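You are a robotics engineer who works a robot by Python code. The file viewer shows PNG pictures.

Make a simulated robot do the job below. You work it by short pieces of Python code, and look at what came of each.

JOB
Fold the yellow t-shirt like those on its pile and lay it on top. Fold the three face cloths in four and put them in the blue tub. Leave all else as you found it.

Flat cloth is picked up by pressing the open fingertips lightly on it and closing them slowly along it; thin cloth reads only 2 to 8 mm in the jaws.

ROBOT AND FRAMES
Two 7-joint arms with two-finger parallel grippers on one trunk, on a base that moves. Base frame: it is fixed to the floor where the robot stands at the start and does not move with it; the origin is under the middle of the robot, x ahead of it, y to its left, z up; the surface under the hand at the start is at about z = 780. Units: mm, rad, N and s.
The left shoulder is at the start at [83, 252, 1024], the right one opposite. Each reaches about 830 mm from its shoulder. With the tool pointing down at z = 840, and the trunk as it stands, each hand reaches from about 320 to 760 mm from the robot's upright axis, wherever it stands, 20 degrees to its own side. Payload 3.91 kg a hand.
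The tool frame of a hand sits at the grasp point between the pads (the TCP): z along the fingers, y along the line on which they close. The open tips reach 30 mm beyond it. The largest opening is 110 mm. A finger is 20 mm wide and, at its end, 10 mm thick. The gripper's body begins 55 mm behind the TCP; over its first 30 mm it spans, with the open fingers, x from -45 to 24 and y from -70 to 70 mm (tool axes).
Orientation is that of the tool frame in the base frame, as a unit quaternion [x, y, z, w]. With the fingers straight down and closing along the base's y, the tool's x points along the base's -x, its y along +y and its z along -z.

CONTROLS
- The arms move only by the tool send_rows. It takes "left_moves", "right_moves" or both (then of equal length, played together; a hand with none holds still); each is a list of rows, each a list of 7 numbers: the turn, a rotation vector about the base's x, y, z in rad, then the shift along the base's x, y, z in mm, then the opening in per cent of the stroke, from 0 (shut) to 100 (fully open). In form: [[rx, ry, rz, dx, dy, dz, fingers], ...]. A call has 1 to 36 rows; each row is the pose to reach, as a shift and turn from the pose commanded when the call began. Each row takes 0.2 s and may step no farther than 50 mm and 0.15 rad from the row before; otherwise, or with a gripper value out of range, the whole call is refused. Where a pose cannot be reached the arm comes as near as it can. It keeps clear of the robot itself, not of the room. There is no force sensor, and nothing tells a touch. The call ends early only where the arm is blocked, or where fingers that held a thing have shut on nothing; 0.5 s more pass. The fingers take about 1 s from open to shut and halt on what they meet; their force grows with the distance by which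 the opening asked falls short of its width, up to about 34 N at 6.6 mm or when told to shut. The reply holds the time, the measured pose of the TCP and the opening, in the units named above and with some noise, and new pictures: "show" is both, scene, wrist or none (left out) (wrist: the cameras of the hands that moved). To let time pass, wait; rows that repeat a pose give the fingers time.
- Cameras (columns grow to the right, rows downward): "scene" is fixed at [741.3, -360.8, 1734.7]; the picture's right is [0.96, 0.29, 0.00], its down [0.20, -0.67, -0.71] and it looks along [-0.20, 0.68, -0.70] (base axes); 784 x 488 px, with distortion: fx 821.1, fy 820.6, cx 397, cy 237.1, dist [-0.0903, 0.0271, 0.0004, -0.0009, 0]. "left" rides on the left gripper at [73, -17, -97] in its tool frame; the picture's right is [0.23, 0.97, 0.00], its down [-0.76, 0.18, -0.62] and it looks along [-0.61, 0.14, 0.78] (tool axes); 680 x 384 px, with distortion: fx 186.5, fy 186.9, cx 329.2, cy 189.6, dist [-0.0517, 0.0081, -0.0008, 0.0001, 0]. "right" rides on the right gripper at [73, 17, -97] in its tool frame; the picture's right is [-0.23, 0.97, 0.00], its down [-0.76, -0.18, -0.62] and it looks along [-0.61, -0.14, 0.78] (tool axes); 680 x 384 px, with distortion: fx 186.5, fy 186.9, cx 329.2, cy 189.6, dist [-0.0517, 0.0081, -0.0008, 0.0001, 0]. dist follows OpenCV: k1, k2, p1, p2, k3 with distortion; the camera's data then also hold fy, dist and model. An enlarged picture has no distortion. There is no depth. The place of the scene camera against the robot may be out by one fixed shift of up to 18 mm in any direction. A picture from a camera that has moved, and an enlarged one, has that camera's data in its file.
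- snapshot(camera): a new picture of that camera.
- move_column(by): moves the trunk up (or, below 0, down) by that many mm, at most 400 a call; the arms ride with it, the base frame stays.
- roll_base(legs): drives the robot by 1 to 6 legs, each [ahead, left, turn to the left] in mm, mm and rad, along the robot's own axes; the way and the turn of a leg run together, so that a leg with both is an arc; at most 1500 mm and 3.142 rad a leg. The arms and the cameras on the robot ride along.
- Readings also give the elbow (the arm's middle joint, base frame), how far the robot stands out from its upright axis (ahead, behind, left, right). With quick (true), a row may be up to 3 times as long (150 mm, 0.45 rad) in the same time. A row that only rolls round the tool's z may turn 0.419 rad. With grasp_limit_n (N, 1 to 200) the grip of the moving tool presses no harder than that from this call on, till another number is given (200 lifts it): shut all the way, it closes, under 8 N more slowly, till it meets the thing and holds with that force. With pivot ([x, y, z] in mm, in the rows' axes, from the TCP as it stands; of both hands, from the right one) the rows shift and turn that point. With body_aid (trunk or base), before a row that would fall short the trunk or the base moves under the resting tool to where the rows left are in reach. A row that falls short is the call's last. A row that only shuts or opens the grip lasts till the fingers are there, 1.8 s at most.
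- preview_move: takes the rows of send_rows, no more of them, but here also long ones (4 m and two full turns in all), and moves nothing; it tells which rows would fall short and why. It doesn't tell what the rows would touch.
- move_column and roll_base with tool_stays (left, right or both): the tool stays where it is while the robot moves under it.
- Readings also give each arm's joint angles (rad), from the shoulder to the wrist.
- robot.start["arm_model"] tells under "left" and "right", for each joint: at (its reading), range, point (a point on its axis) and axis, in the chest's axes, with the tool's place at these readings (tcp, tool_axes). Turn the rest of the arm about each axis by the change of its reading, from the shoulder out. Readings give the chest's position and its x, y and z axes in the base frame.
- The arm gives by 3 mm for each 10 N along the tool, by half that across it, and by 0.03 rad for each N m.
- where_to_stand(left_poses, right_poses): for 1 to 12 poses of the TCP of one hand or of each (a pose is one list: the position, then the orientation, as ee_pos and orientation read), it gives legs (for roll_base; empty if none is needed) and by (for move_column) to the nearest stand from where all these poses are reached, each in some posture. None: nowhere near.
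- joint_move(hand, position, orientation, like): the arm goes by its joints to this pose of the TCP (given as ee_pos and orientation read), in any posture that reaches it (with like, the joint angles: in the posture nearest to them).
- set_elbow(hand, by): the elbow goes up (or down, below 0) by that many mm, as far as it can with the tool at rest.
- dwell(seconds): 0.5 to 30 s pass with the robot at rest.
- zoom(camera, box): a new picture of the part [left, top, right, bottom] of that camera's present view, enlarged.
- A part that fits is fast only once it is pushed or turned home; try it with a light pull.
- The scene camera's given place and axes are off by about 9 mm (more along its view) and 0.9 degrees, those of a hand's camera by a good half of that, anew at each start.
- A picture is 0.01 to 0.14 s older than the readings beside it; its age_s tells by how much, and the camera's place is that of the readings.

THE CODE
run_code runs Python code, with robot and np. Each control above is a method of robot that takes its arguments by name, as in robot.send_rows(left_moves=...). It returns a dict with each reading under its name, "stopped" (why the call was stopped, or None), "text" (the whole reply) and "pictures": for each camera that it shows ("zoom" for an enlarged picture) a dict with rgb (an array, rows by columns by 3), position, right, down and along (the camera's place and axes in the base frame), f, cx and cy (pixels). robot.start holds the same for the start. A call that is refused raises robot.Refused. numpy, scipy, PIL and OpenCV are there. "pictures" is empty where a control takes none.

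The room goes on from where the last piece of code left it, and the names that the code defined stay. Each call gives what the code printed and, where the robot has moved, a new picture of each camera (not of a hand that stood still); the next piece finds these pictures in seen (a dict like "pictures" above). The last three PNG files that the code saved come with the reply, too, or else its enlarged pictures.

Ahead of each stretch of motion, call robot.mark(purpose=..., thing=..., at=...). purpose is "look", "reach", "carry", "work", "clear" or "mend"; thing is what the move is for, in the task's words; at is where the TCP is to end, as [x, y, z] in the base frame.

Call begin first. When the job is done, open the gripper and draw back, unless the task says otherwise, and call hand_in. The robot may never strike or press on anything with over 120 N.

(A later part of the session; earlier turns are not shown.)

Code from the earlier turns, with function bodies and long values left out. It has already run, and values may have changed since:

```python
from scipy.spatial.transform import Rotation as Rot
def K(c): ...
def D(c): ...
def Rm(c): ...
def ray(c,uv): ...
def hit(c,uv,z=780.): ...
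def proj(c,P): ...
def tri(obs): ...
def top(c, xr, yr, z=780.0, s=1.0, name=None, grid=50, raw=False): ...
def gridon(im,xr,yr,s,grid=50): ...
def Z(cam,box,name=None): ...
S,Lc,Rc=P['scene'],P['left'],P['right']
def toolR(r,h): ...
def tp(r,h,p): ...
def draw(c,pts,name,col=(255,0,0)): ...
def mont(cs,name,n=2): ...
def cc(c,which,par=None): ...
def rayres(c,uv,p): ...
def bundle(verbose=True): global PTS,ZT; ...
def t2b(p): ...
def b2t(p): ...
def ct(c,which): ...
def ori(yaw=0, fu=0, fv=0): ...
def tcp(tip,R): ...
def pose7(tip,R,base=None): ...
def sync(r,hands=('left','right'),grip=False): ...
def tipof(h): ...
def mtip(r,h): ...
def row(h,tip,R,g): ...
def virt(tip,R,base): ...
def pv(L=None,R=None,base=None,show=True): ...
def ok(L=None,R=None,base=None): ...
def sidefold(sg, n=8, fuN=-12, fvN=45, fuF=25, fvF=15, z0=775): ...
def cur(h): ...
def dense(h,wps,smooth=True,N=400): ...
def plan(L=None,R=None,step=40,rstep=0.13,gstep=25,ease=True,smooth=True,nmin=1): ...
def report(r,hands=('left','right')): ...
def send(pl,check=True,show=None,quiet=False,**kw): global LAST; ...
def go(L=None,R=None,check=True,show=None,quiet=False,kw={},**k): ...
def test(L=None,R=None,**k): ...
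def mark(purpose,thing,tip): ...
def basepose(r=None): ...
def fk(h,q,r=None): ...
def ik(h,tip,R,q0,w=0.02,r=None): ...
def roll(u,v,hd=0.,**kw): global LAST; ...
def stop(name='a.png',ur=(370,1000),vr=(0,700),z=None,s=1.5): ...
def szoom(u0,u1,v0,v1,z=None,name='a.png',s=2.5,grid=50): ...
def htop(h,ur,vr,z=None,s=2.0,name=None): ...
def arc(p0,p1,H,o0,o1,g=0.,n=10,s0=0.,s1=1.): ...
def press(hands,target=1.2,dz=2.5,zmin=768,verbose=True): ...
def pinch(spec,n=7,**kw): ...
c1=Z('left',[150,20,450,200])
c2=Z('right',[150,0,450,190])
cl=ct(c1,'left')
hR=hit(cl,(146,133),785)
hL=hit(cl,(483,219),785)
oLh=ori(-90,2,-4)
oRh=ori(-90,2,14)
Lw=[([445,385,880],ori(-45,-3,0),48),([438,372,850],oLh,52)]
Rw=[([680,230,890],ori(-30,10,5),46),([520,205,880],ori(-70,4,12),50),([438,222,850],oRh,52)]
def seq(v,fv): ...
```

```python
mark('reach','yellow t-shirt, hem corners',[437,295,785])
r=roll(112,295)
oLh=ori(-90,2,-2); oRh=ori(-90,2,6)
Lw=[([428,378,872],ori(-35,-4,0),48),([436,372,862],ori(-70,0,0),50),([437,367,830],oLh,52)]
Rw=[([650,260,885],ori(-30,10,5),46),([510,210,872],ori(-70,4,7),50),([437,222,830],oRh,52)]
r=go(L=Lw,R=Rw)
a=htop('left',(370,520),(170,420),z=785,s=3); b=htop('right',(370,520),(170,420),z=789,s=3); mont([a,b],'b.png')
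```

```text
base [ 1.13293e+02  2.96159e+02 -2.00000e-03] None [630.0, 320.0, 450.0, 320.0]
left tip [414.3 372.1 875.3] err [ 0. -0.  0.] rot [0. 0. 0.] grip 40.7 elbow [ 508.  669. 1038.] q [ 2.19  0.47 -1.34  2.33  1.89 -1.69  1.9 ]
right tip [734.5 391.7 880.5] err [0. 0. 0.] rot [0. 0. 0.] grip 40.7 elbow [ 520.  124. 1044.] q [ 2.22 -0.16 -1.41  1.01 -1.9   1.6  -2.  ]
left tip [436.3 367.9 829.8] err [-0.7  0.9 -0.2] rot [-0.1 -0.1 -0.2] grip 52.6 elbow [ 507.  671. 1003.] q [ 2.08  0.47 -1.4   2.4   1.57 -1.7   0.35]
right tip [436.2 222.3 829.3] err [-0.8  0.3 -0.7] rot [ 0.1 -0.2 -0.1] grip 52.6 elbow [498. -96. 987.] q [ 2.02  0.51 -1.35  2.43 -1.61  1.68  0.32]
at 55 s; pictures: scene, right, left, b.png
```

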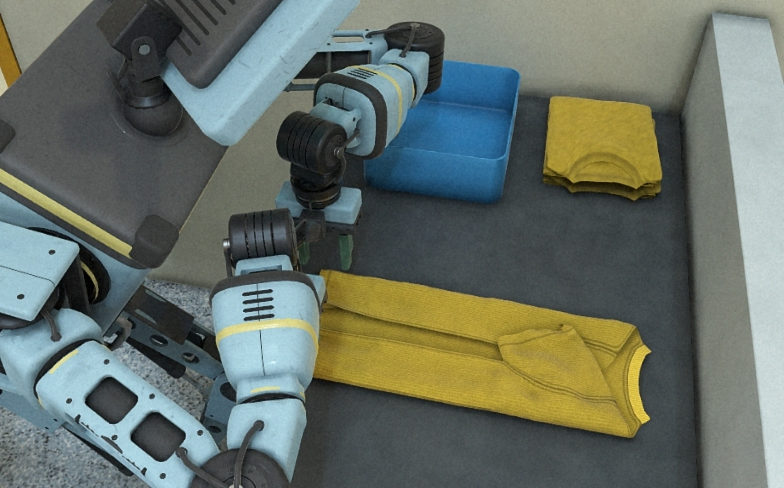

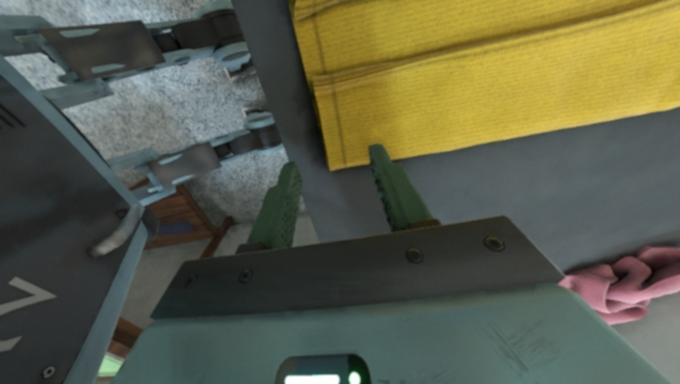

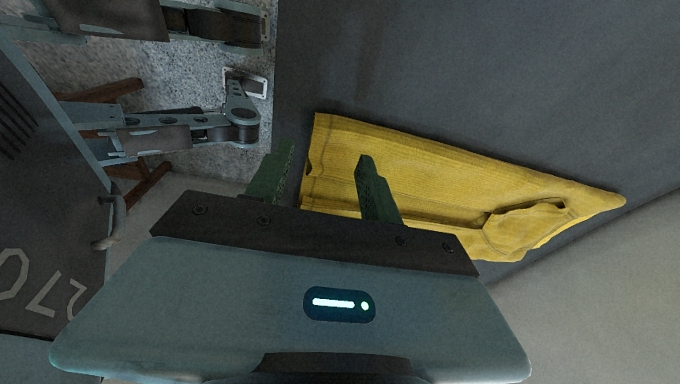

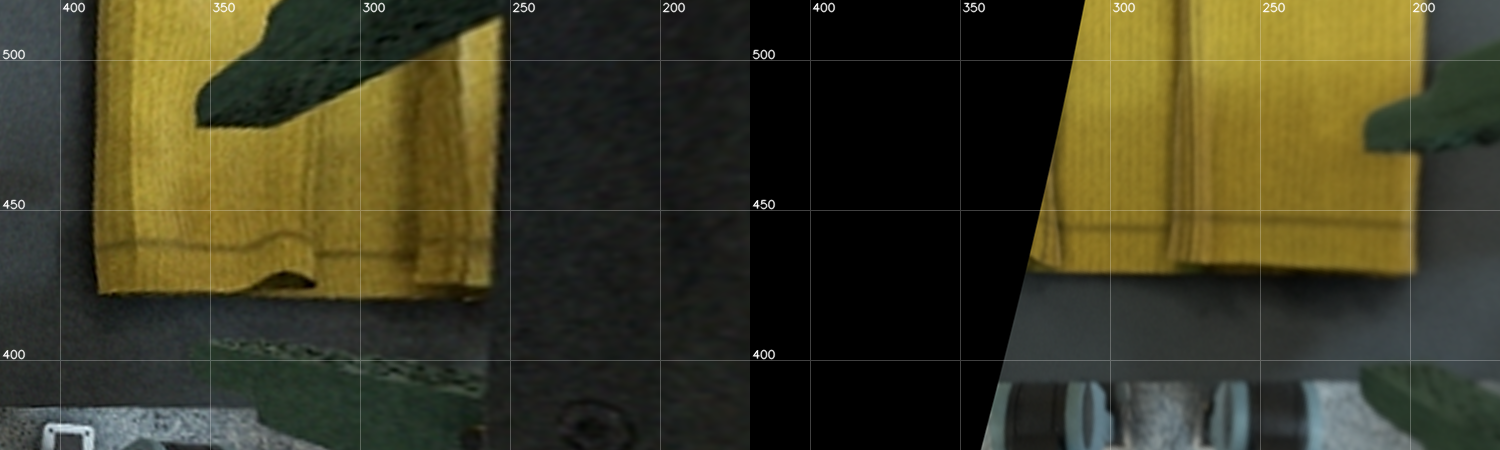

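```python
oLh=ori(-90,4,-2); oRh=ori(-90,4,6)
r=go(L=[([433,364,785],oLh,52)],R=[([440,222,789],oRh,52)],step=25)
zc=press(('left','right'),zmin=773,dz=2.5); print(zc)
c1=Z('left',[260,100,400,195]); c2=Z('right',[260,115,400,195]); mont([c1,c2],'b.png')
```

```text
left tip [432.2 363.9 784.5] err [-0.8 -0.1 -0.5] rot [ 0.2  0.  -0.1] grip 52.6 elbow [506. 665. 974.] q [ 2.    0.46 -1.51  2.42  1.38 -1.68  0.38]
right tip [439.2 222.1 788.4] err [-0.8  0.1 -0.6] rot [ 0.1 -0.1  0. ] grip 52.6 elbow [493. -98. 961.] q [ 1.94  0.52 -1.44  2.44 -1.79  1.66  0.31]
{'left': (np.float64(785.0), np.float64(-0.5)), 'right': (np.float64(789.0), np.float64(-0.6))}
{'left': (np.float64(782.5), np.float64(0.5)), 'right': (np.float64(786.5), np.float64(-0.1))}
{'left': (np.float64(780.0), np.float64(1.4)), 'right': (np.float64(784.0), np.float64(0.7))}
{'left': (np.float64(780.0), np.float64(1.4)), 'right': (np.float64(781.5), np.float64(3.1))}
{'left': np.float64(781.3869678219057), 'right': np.float64(784.6440675119488)}
at 57 s; pictures: scene, right, left, b.png
```

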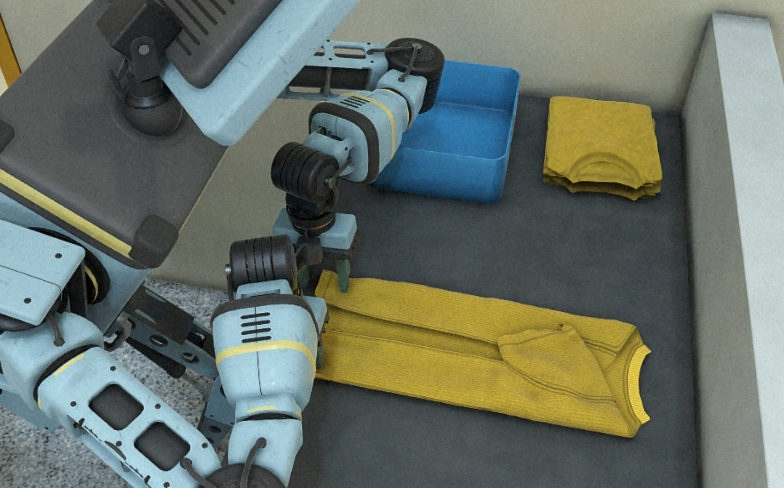

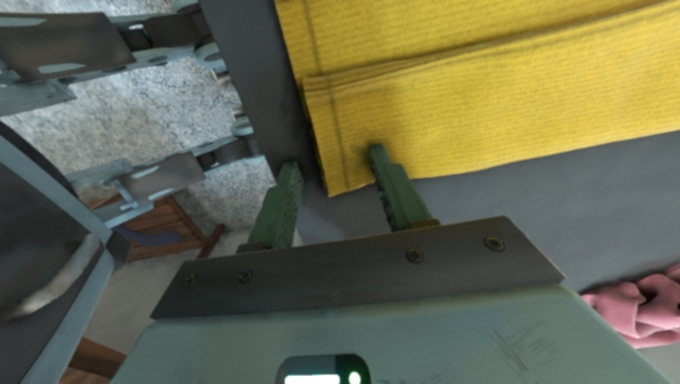

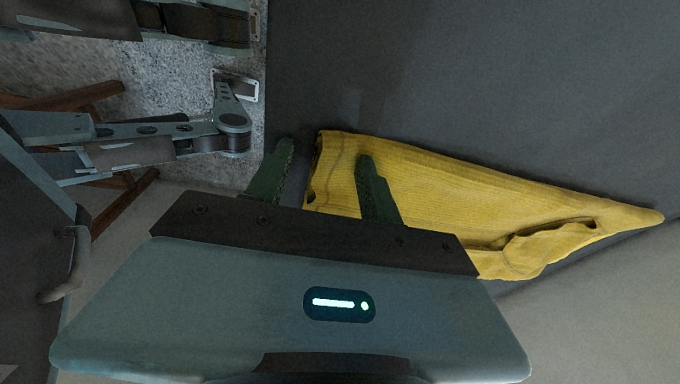

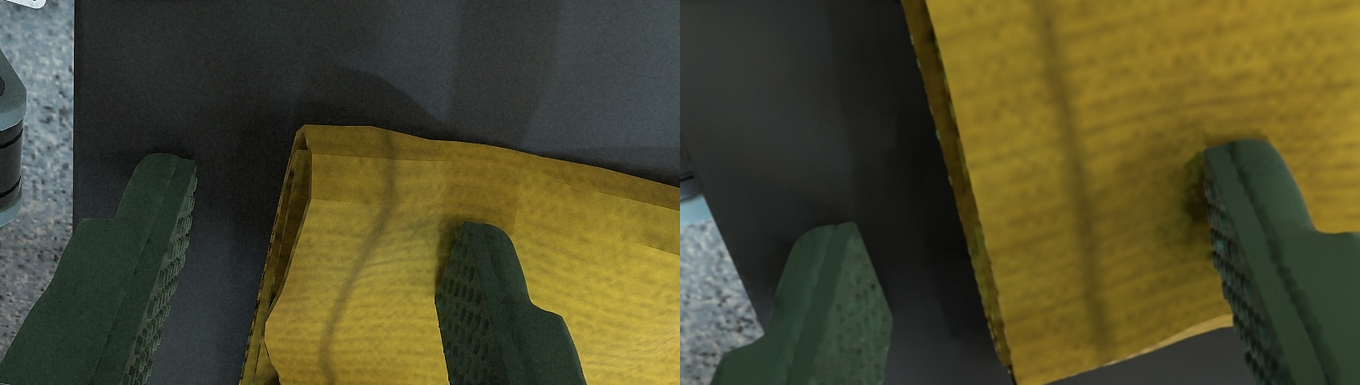

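```python
mark('work','yellow t-shirt, pinch the hem',[457,295,782])
r=pinch({'left':(779.0,[20,0,0]),'right':(782.6,[20,0,0])})
c1=Z('left',[260,100,400,195]); c2=Z('right',[260,115,400,215]); mont([c1,c2],'b.png')
_=stop()
```

```text
left tip [452.  363.3 782.4] err [-1.  -0.7  3.4] rot [-0.2 -0.2 -0.1] grip 4.4 elbow [503. 672. 974.] q [ 2.    0.48 -1.5   2.37  1.37 -1.66  0.3 ]
right tip [459.2 222.7 785.8] err [-0.8  0.7  3.2] rot [ 0.1 -0.2  0. ] grip 4.9 elbow [ 490. -103.  961.] q [ 1.94  0.54 -1.44  2.38 -1.79  1.64  0.24]
at 60 s; pictures: scene, right, left, b.png, a.png
```

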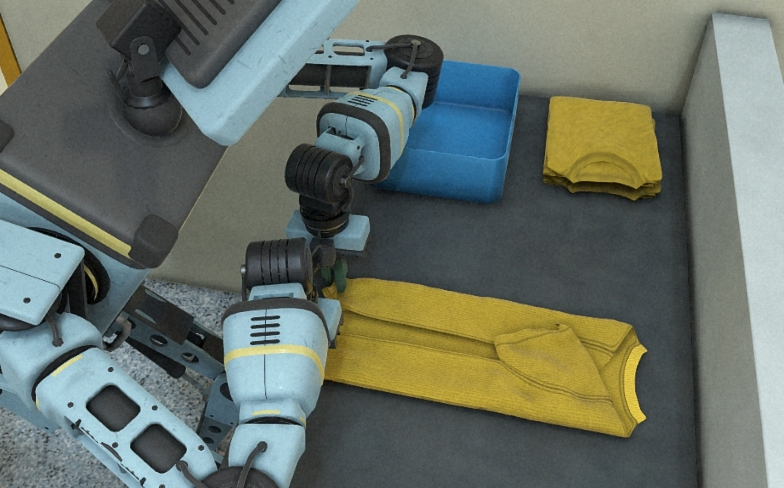

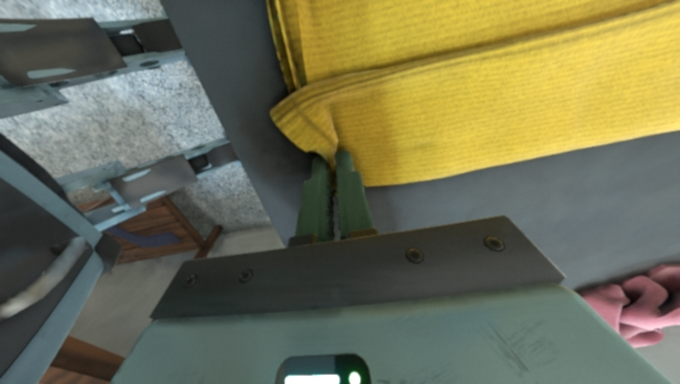

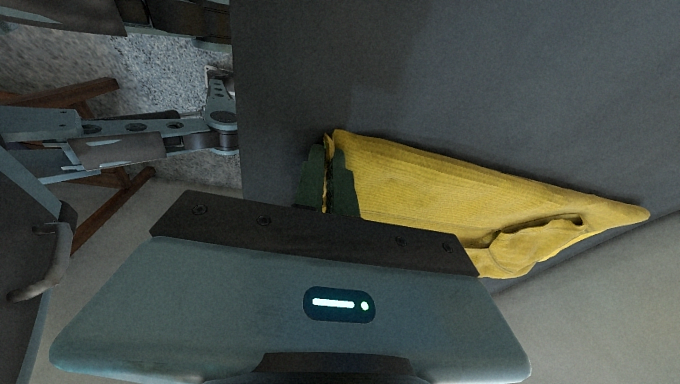

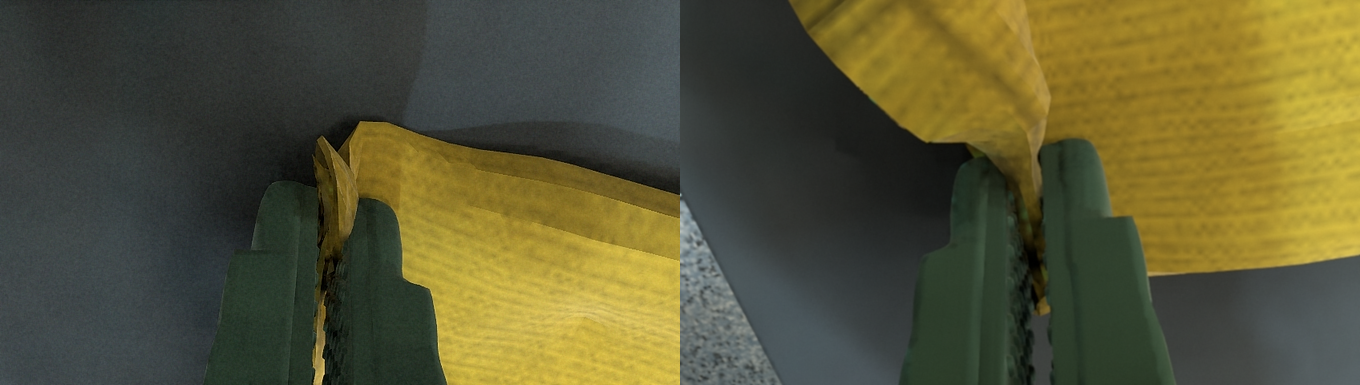

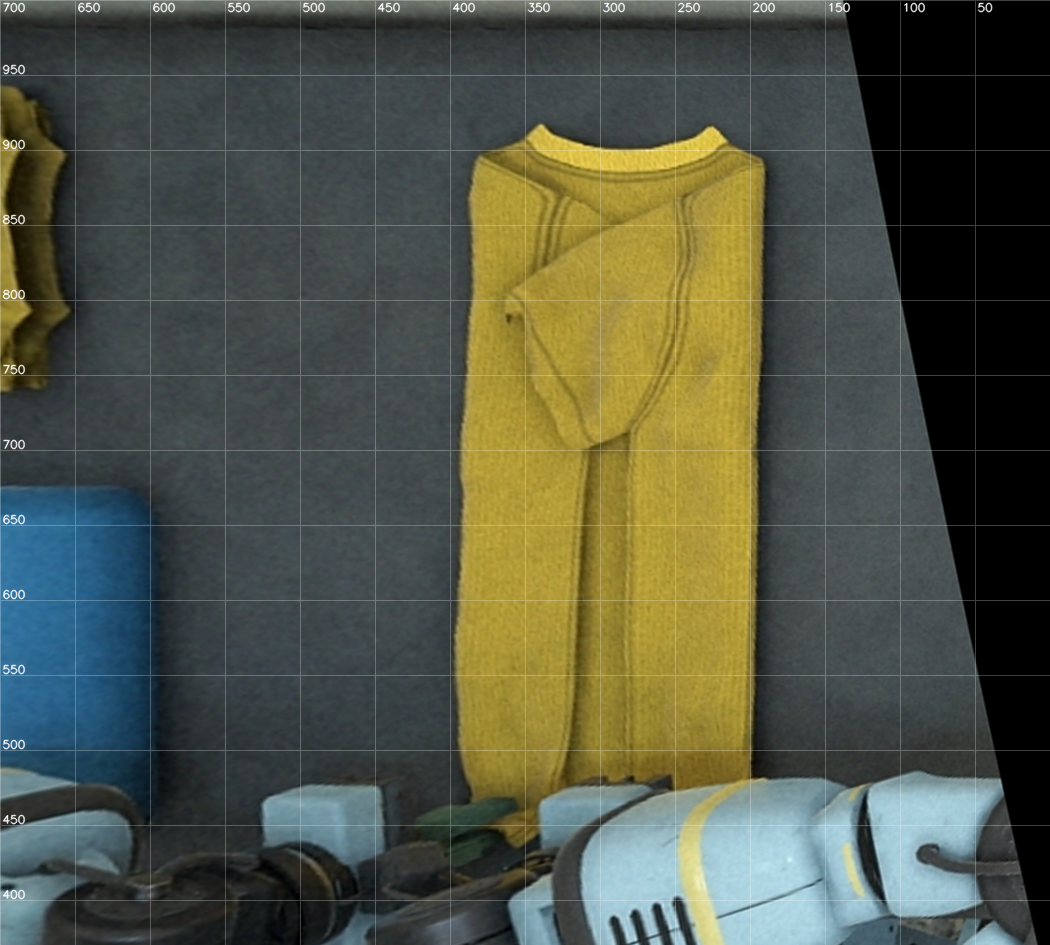

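```python
mark('work','yellow t-shirt, fold the hem up to the collar',[715,293,815])
def two(u,z,fu,vl=364,vr=222,du=7,dz=4,g=0.): return ([u,vl,z],ori(-90,fu,-2),g),([u+du,vr,z+dz],ori(-90,fu,6),g)
W=[two(457,830,4),two(475,920,2),two(515,1015,-3)]
r=go(L=[w[0] for w in W],R=[w[1] for w in W],step=25)
_=stop()
```

```text
left tip [ 514.4  364.1 1015.1] err [-0.6  0.1  0.1] rot [-0.1 -0.3  0. ] grip 4.3 elbow [ 489.  665. 1140.] q [ 2.52  0.45 -1.32  1.88  2.07 -1.8  -0.02]
right tip [ 521.5  222.1 1019.2] err [-0.5  0.1  0.2] rot [-0.  -0.3 -0.1] grip 4.8 elbow [ 487.  -87. 1130.] q [ 2.49  0.48 -1.27  1.88 -1.09  1.79 -0.05]
at 63 s; pictures: scene, right, left, a.png
```

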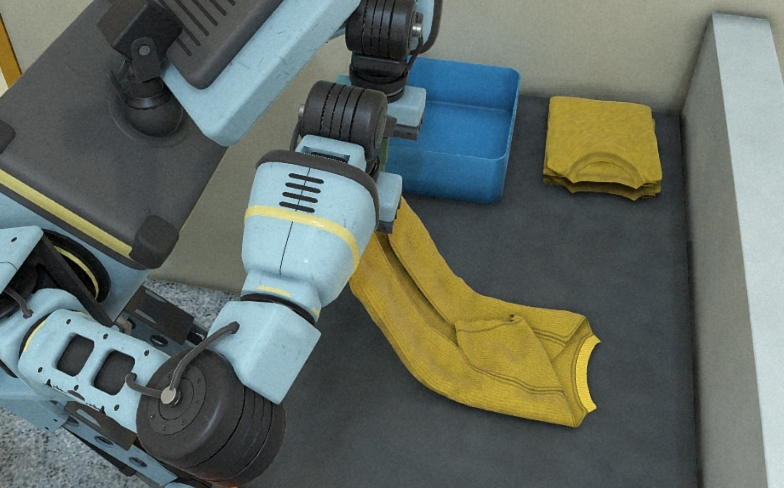

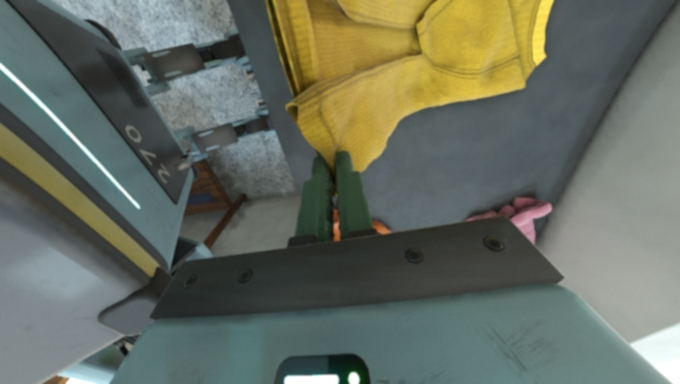

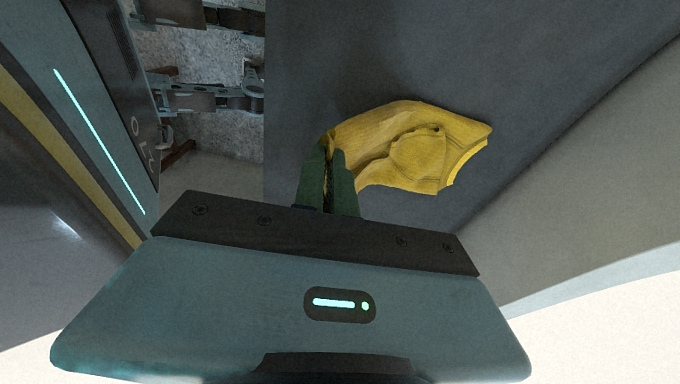

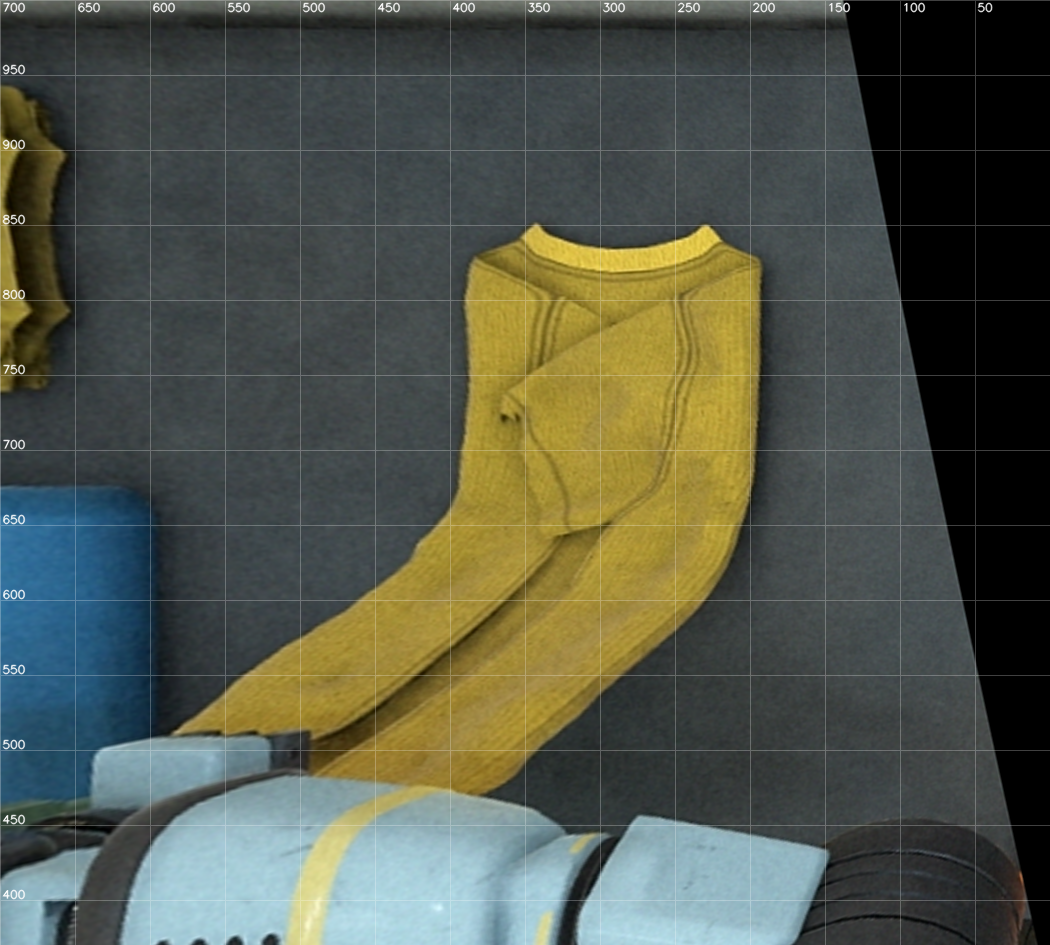

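```python
k1=Z('left',[120,0,300,130]); k2=Z('right',[120,20,300,150]); k3=Z('scene',[0,250,300,488]); mont([k1,k2,k3],'b.png')
```

```text
at 63 s; pictures: b.png
```

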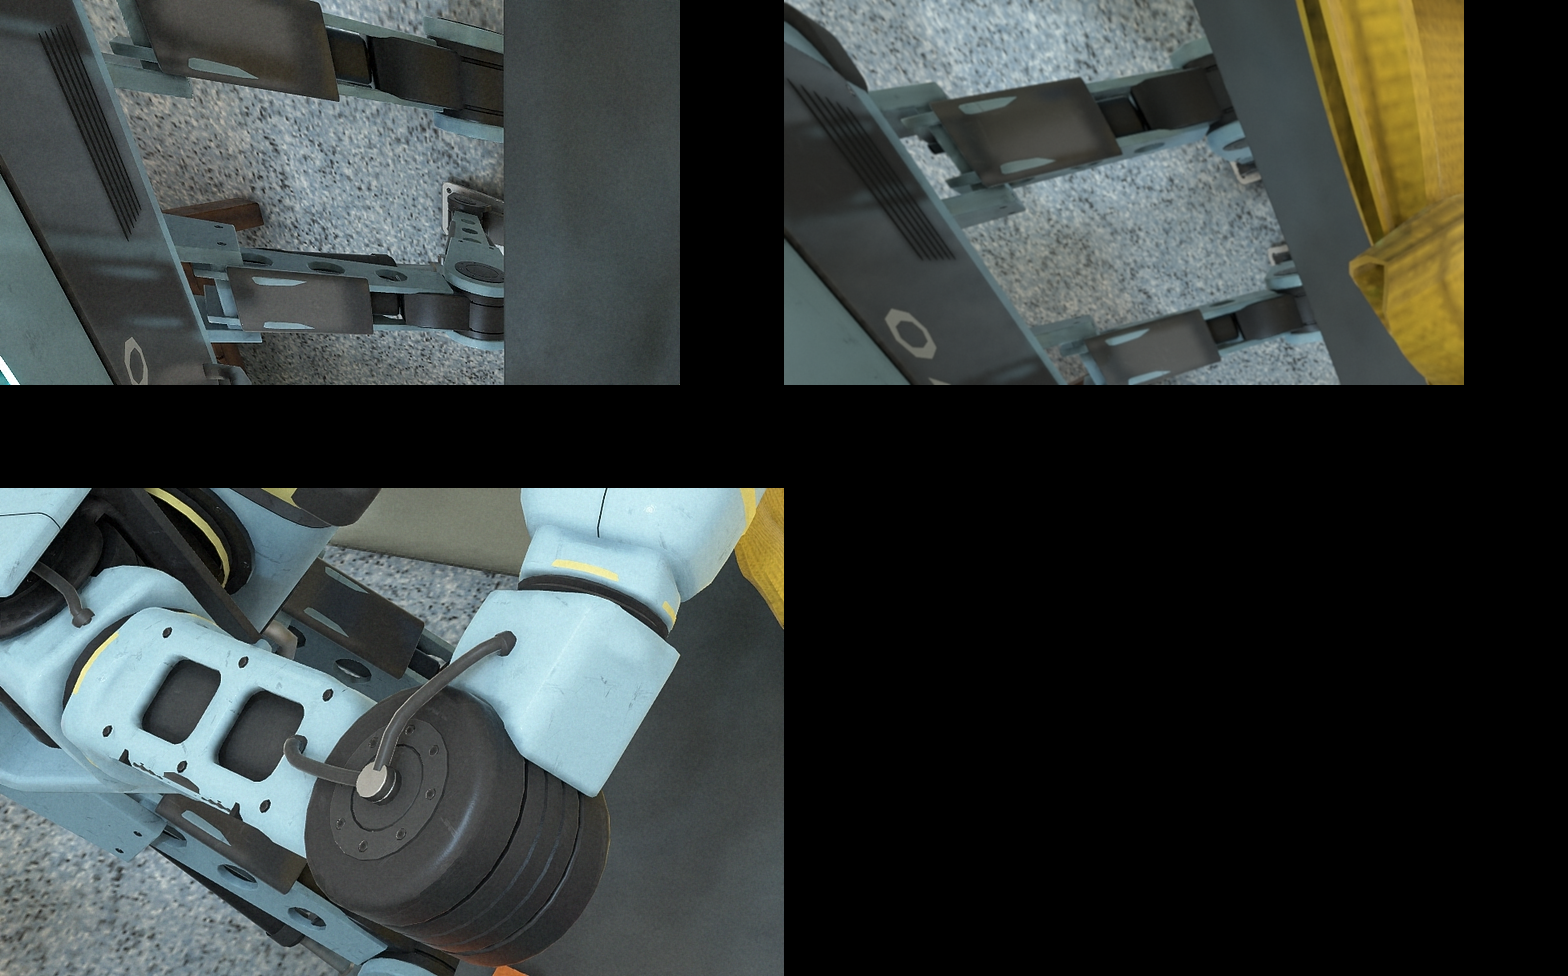

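```python
K1,K2,K3=ct(k1,'left'),ct(k2,'right'),ct(k3,'scene'); b=basepose()
def rel(x): return (x[0]-[b[0],b[1],0]).round(),x[1]
print('right thigh plate front',rel(tri([(K1,(374,333)),(K2,(1221-784,363)),(K3,(287,893-488))])))
print('right thigh plate rear',rel(tri([(K1,(227,268)),(K2,(1089-784,338))])))
print('left thigh plate front',rel(tri([(K1,(338,99)),(K2,(1119-784,153)),(K3,(404,677-488))])))
print('vent low',rel(tri([(K1,(128,236)),(K2,(955-784,259))])),rel(tri([(K1,(38,33)),(K2,(805-784,75))])))
print('zero',rel(tri([(K1,(135,362)),(K2,(911-784,333))])))
```

```text
right thigh plate front (array([  34., -141.,  542.]), [3.5, 4.7, 2.7])
right thigh plate rear (array([-61., -74., 612.]), [1.7, 1.7])
left thigh plate front (array([ 41.,  82., 545.]), [2.2, 4.3, 6.3])
vent low (array([ 54.,  12., 807.]), [4.8, 4.8]) (array([ 69., 104., 828.]), [2.0, 2.0])
zero (array([112., -21., 899.]), [2.5, 2.5])
at 63 s; pictures: none, as the robot has not moved
```

```python
mark('work','yellow t-shirt, fold the hem up to the collar',[795,291,812])
r=roll(220,295)
W=[two(690,965,-8,363,221),two(745,895,-16,363,221),two(772,850,-22,363,221)]
r=go(L=[w[0] for w in W],R=[w[1] for w in W],step=25)
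_=stop()
```

```text
base [2.22646e+02 2.93793e+02 1.00000e-03] None [470.0, 320.0, 440.0, 450.0]
left tip [ 620.2  362.5 1015.3] err [0. 0. 0.] rot [0. 0. 0.] grip 4.3 elbow [ 595.  662. 1140.] q [ 2.52  0.45 -1.32  1.88  2.07 -1.81 -0.02]
right tip [ 627.   221.1 1019.2] err [-0.  0.  0.] rot [0. 0. 0.] grip 4.8 elbow [ 594.  -87. 1129.] q [ 2.49  0.48 -1.27  1.87 -1.09  1.79 -0.05]
left tip [772.7 363.2 850.1] err [0.7 0.2 0.1] rot [-0.1 -0.  -0.1] grip 4.2 elbow [ 635.  586. 1044.] q [ 2.23  0.22 -1.58  1.09  1.94 -1.82 -0.65]
right tip [779.2 221.2 853.3] err [ 0.2  0.2 -0.7] rot [-0.   0.  -0.1] grip 4.7 elbow [ 633.   -8. 1028.] q [ 2.17  0.23 -1.46  1.07 -1.26  1.84 -0.66]
at 68 s; pictures: scene, right, left, a.png
```

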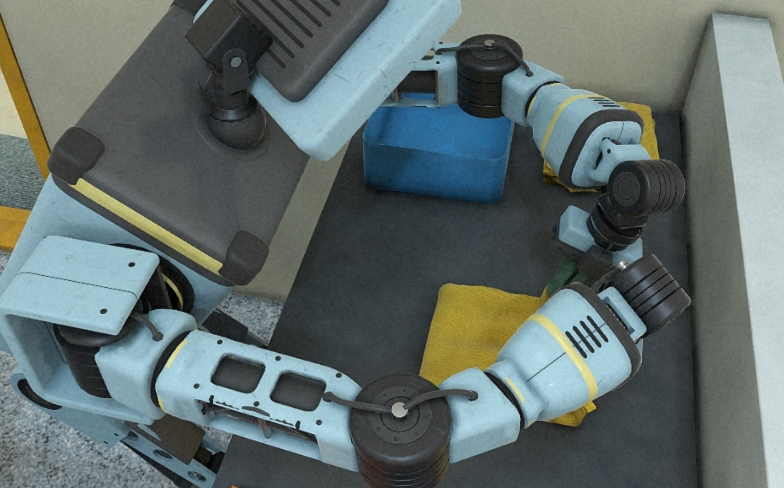

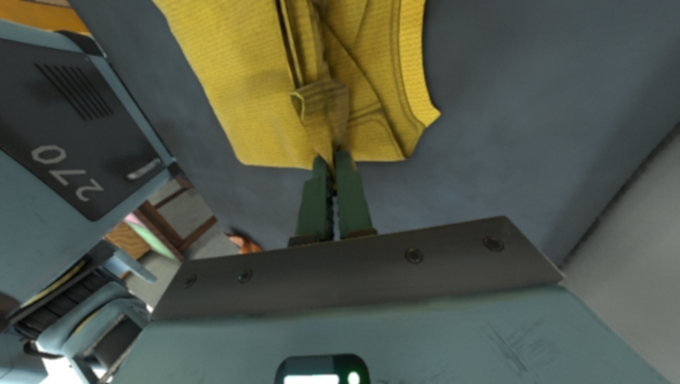

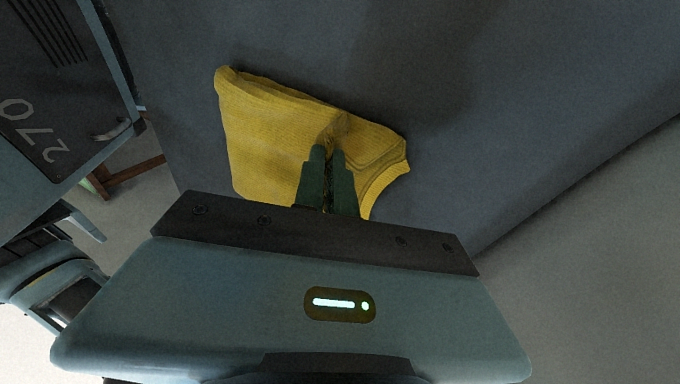

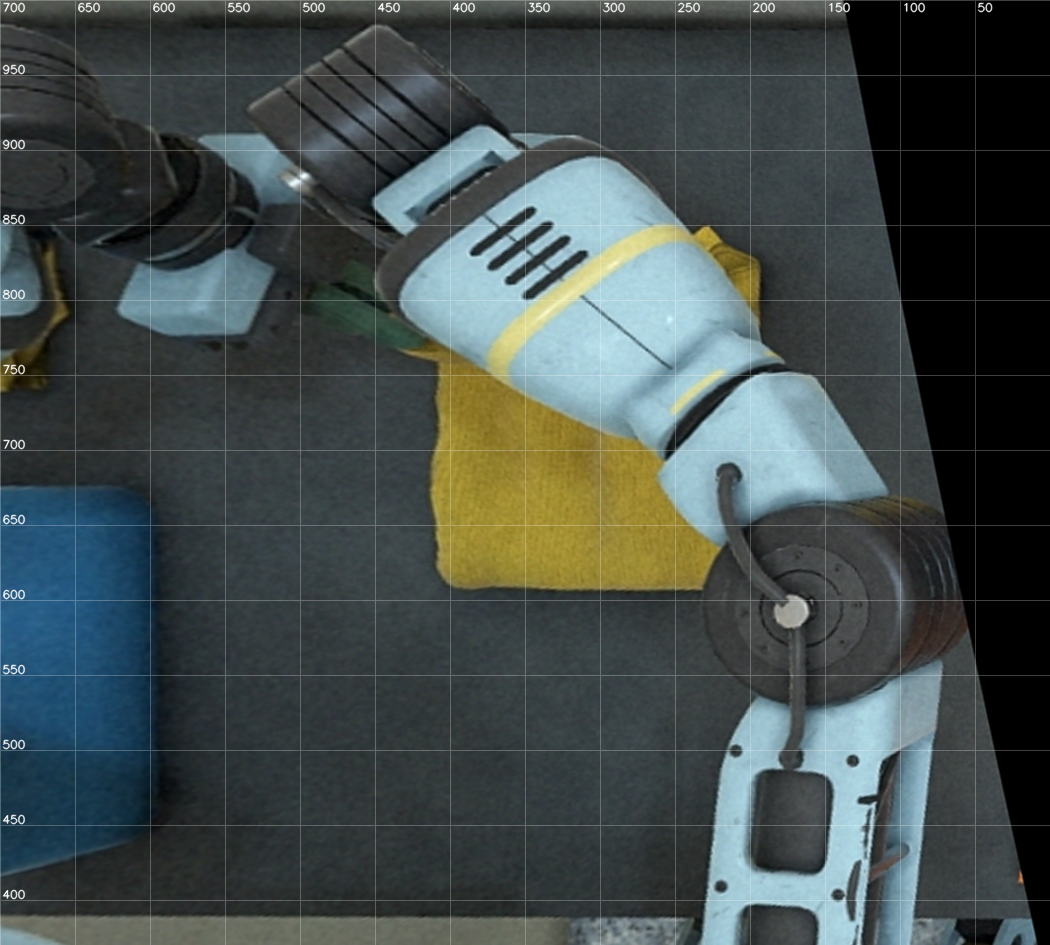

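```python
W=[two(786,825,-27,361,219),two(793,806,-29,361,219)]
r=go(L=[w[0] for w in W],R=[w[1] for w in W],step=20)
c1=Z('left',[200,40,450,220]); c2=Z('right',[200,0,450,200])
mark('clear','yellow t-shirt',[830,290,835])
W=[two(794,809,-28,361,219,g=20),two(820,812,-18,361,219,g=28),two(845,820,-8,361,219,g=36),two(835,850,-5,361,219,g=56)]
r=go(L=[w[0] for w in W],R=[w[1] for w in W],step=22,gstep=12)
c3=Z('left',[200,40,450,220]); c4=Z('right',[180,0,450,200]); mont([c1,c2,c3,c4],'b.png')
```

```text
left tip [793.  361.  805.7] err [ 0.  -0.  -0.3] rot [-0.2 -0.1 -0.1] grip 4.2 elbow [ 638.  531. 1012.] q [ 2.13  0.05 -1.6   0.7   1.92 -1.9  -0.87]
right tip [800.6 219.1 810.3] err [0.6 0.1 0.3] rot [-0.2  0.  -0.2] grip 4.7 elbow [ 636.   49. 1006.] q [ 2.11  0.06 -1.5   0.67 -1.28  1.92 -0.9 ]
left tip [835.9 361.6 849.9] err [ 0.9  0.6 -0.1] rot [ 0.  -0.3 -0. ] grip 56.2 elbow [ 634.  586. 1058.] q [ 2.28  0.22 -1.62  1.09  1.76 -1.62 -0.69]
right tip [842.4 218.9 854.2] err [ 0.4 -0.1  0.2] rot [-0.1 -0.1  0.1] grip 55.6 elbow [ 633.   -9. 1042.] q [ 2.22  0.24 -1.49  1.07 -1.44  1.65 -0.73]
at 75 s; pictures: scene, right, left, b.png
```

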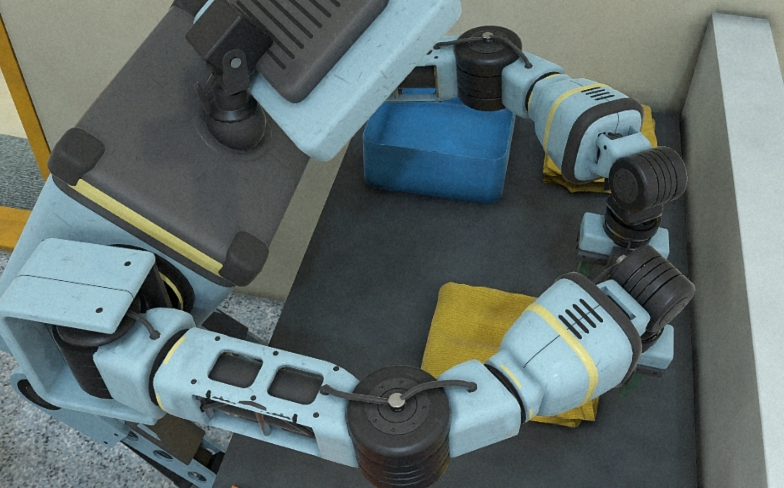

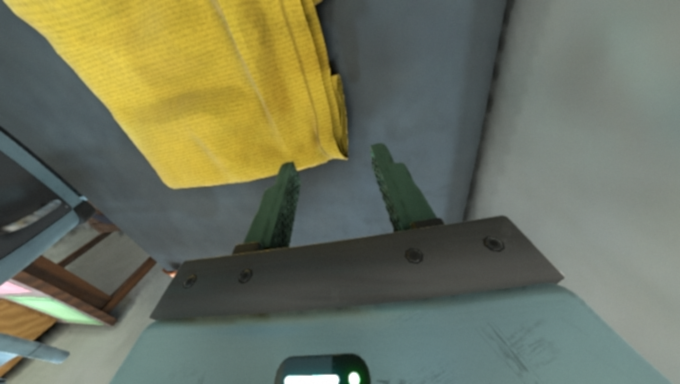

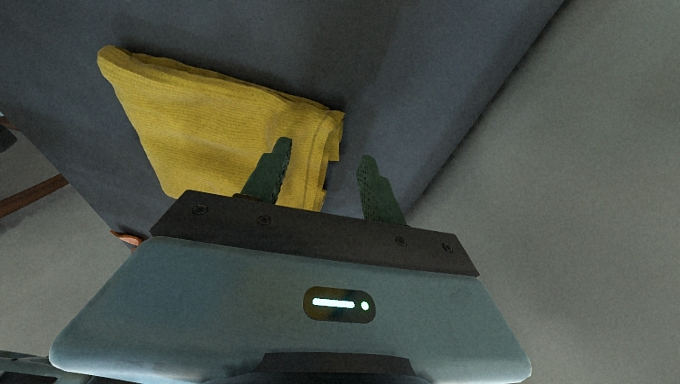

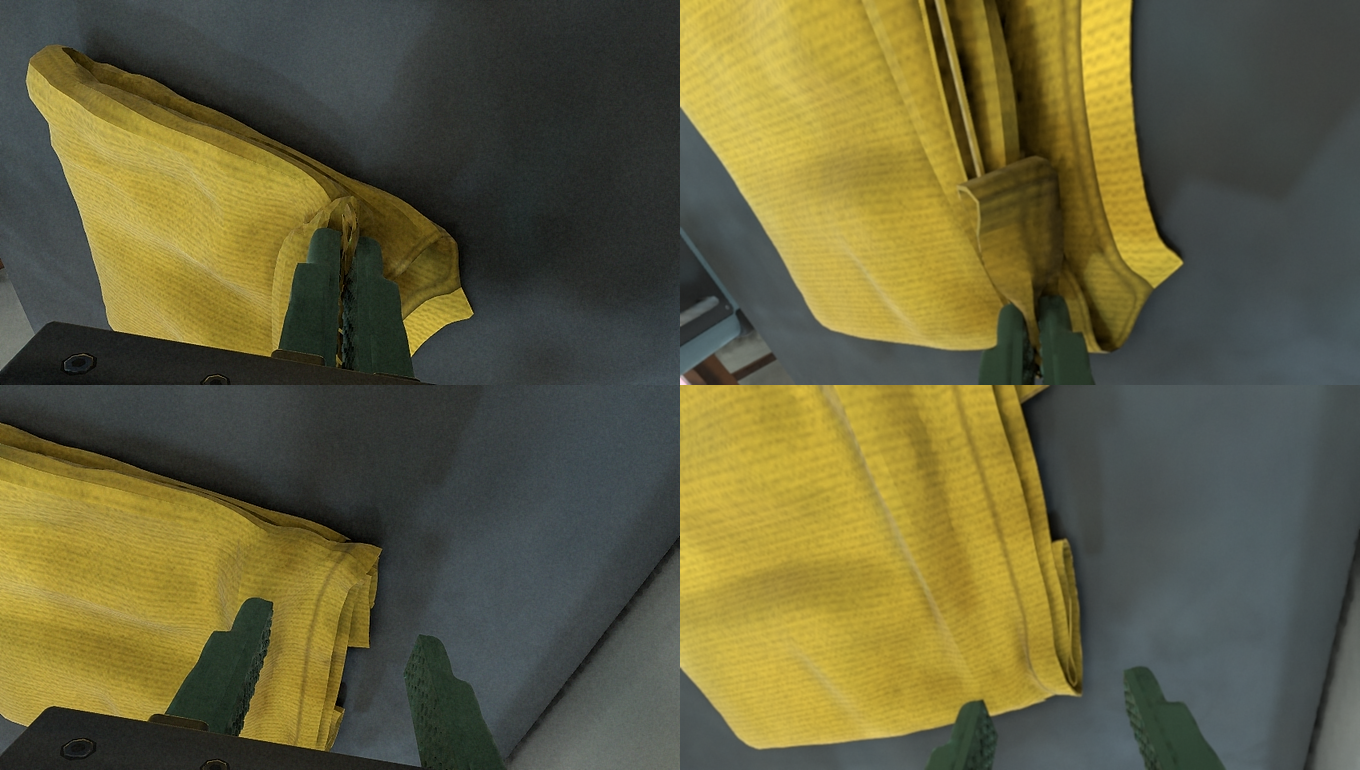

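```python
a=htop('left',(570,900),(160,420),z=792,s=2.5); b=htop('right',(570,900),(160,420),z=797,s=2.5); mont([a,b],'a.png')
c1=Z('left',[290,90,390,170]); c2=Z('right',[290,60,390,170]); c3=Z('scene',[520,380,640,450]); c4=Z('scene',[400,260,560,390]); mont([c1,c2,c3,c4],'b.png')
```

```text
at 75 s; pictures: a.png, b.png
```

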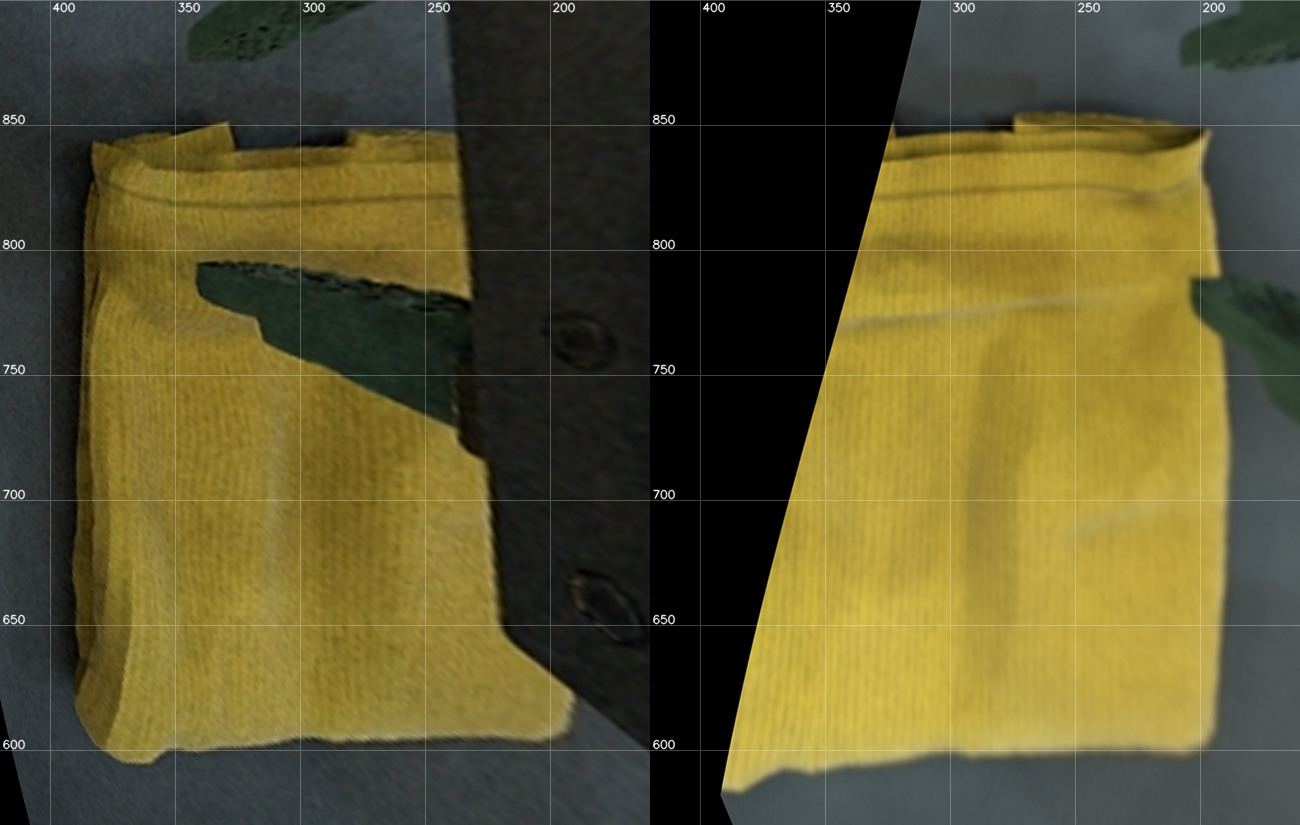

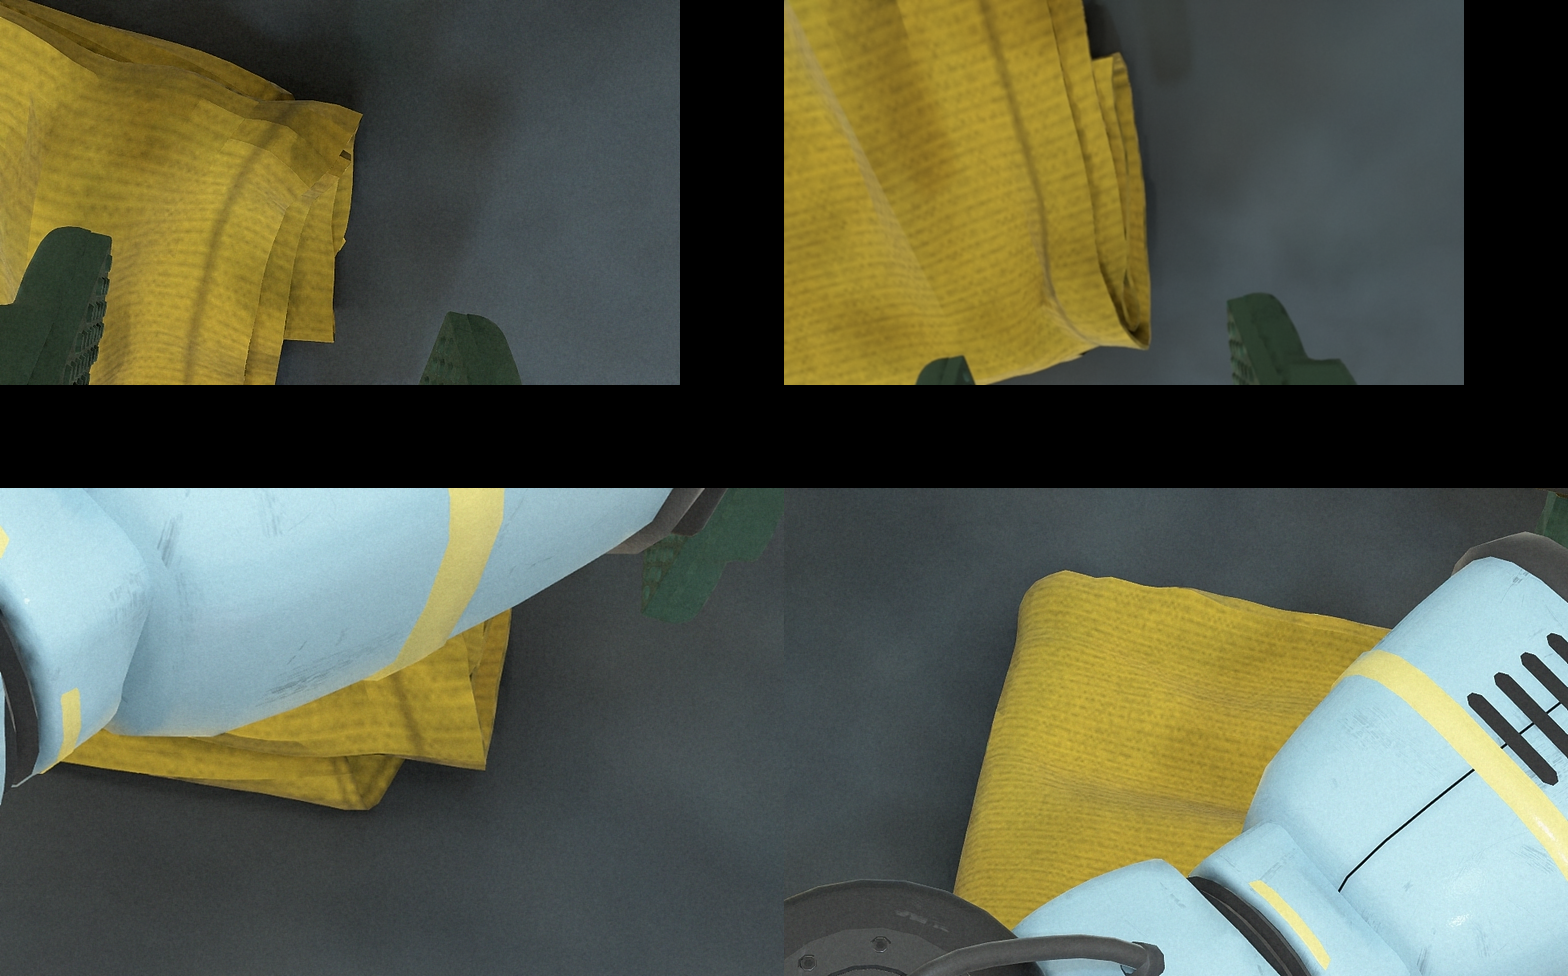

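```python
def ori2(fv,fu,yaw=0):   # first lean toward +u about the closing axis, then roll toward +v
    return Rot.from_rotvec(np.radians([fv,0,0])).as_matrix()@ori(yaw,fu,0)
def shoulders(b):
    Rz=Rot.from_euler('z',b[2]).as_matrix(); return [Rz@np.array([83,s*252,1024.])+[b[0],b[1],0] for s in(1,-1)]
def elbow_out(sh,tip,R,side):
    w=np.array(tip)-220*R[:,2]; d=w-sh; L=np.linalg.norm(d); d/=L
    if L>642: return None,round(L)
    a=(334**2-309**2+L*L)/(2*L); rr=np.sqrt(334**2-a*a); n=np.cross([0,0,1.],d)*side; n/=np.linalg.norm(n)
    return (sh+a*d+rr*n).round(),round(L)
def layseq(fuL,fuR,f0,f1):
    s=[(770,1020,40),(850,1005,f0),(790,915,(f0+f1)/2),(705,838,f1),(660,850,f1-15)]
    return [([766,v,z],ori2(f,fuL)) for v,z,f in s],[([905,v,z],ori2(f,fuR)) for v,z,f in s]
pre_L=[([820,359,900],ori(-90,0,-3)),([790,350,1020],ori(-60,15,10))]; pre_R=[([825,220,900],ori(-90,0,8)),([860,230,1020],ori(-60,15,15))]
for b in ((250,460,0.44),(260,470,0.38),(270,480,0.31),(255,440,0.40)):
    sl,sr=shoulders(b)
    for fuL,fuR,f0,f1 in((10,5,60,35),(15,15,55,35),(5,0,65,30)):
        L,R=layseq(fuL,fuR,f0,f1)
        L2=pre_L+[virt(t,o,b) for t,o in L]; R2=pre_R+[virt(t,o,b) for t,o in R]
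        print(b,fuL,fuR,f0,f1,'elbow v',max((elbow_out(sl,t,o,1)[0][1] if elbow_out(sl,t,o,1)[0] is not None else 0) for t,o in L),'R reach',max(elbow_out(sr,t,o,-1)[1] for t,o in R),ok(L=L2,R=R2))
```

```text
(250, 460, 0.44) 10 5 60 35 elbow v 878.0 R reach 607 ok
(250, 460, 0.44) 15 15 55 35 elbow v 896.0 R reach 592 ok
(250, 460, 0.44) 5 0 65 30 elbow v 859.0 R reach 617 ok
(260, 470, 0.38) 10 5 60 35 elbow v 897.0 R reach 609 ok
(260, 470, 0.38) 15 15 55 35 elbow v 915.0 R reach 594 ok
(260, 470, 0.38) 5 0 65 30 elbow v 880.0 R reach 619 ok
(270, 480, 0.31) 10 5 60 35 elbow v 916.0 R reach 613 ok
(270, 480, 0.31) 15 15 55 35 elbow v 932.0 R reach 598 ok
(270, 480, 0.31) 5 0 65 30 elbow v 899.0 R reach 623 ok
(255, 440, 0.4) 10 5 60 35 elbow v 881.0 R reach 627 ok
(255, 440, 0.4) 15 15 55 35 elbow v 898.0 R reach 613 ok
(255, 440, 0.4) 5 0 65 30 elbow v 863.0 R reach 636 ok
at 75 s; pictures: scene
```

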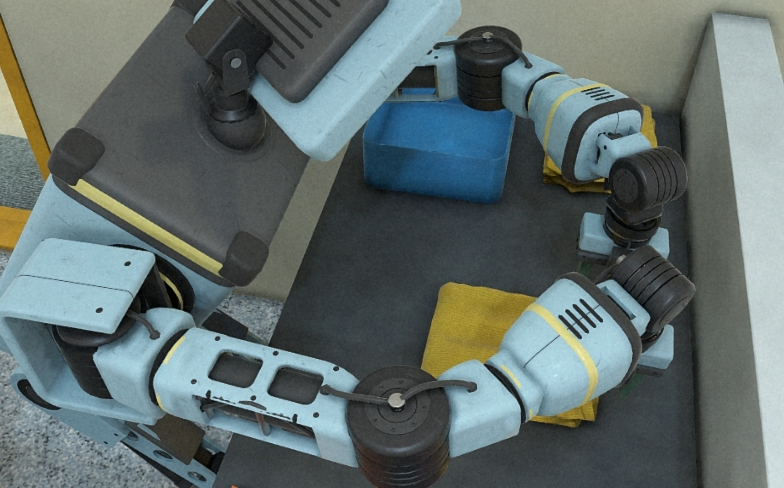

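```python
print('wall',hit(ct(S,'scene'),(280,298),0).round(),hit(ct(S,'scene'),(95,266),0).round(),hit(ct(Lc,'left'),(455,5),0).round())
mark('reach','folded yellow t-shirt, open end',[830,290,783])
oLh=ori(-90,-5,-3); oRh=ori(-90,-5,7)
r=go(L=[([830,359,825],oLh,68),([828,359,786],oLh,68)],R=[([835,221,829],oRh,68),([833,221,790],oRh,68)],step=22)
zc=press(('left','right'),target=2.0,zmin=774,dz=2.5); print(zc)
c1=Z('left',[250,100,410,200]); c2=Z('right',[250,110,410,210]); mont([c1,c2],'b.png')
```

```text
wall [103. 947.   0.] [-454.  950.   -0.] [ 98. 941.   0.]
left tip [828.4 359.  786.4] err [0.4 0.  0.4] rot [-0.   0.2 -0.2] grip 68.2 elbow [ 635.  593. 1026.] q [ 2.18  0.24 -1.65  1.14  1.71 -1.52 -0.68]
right tip [834.1 220.8 790. ] err [ 1.1 -0.2  0. ] rot [-0.1  0.  -0. ] grip 67.9 elbow [ 631.  -19. 1010.] q [ 2.12  0.27 -1.54  1.13 -1.48  1.53 -0.71]
{'left': (np.float64(786.0), np.float64(0.4)), 'right': (np.float64(790.0), np.float64(0.0))}
{'left': (np.float64(783.5), np.float64(1.0)), 'right': (np.float64(787.5), np.float64(1.3))}
{'left': (np.float64(781.0), np.float64(2.1)), 'right': (np.float64(785.0), np.float64(3.0))}
{'left': np.float64(783.063292730114), 'right': np.float64(788.0402946941655)}
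at 77 s; pictures: scene, right, left, b.png
```

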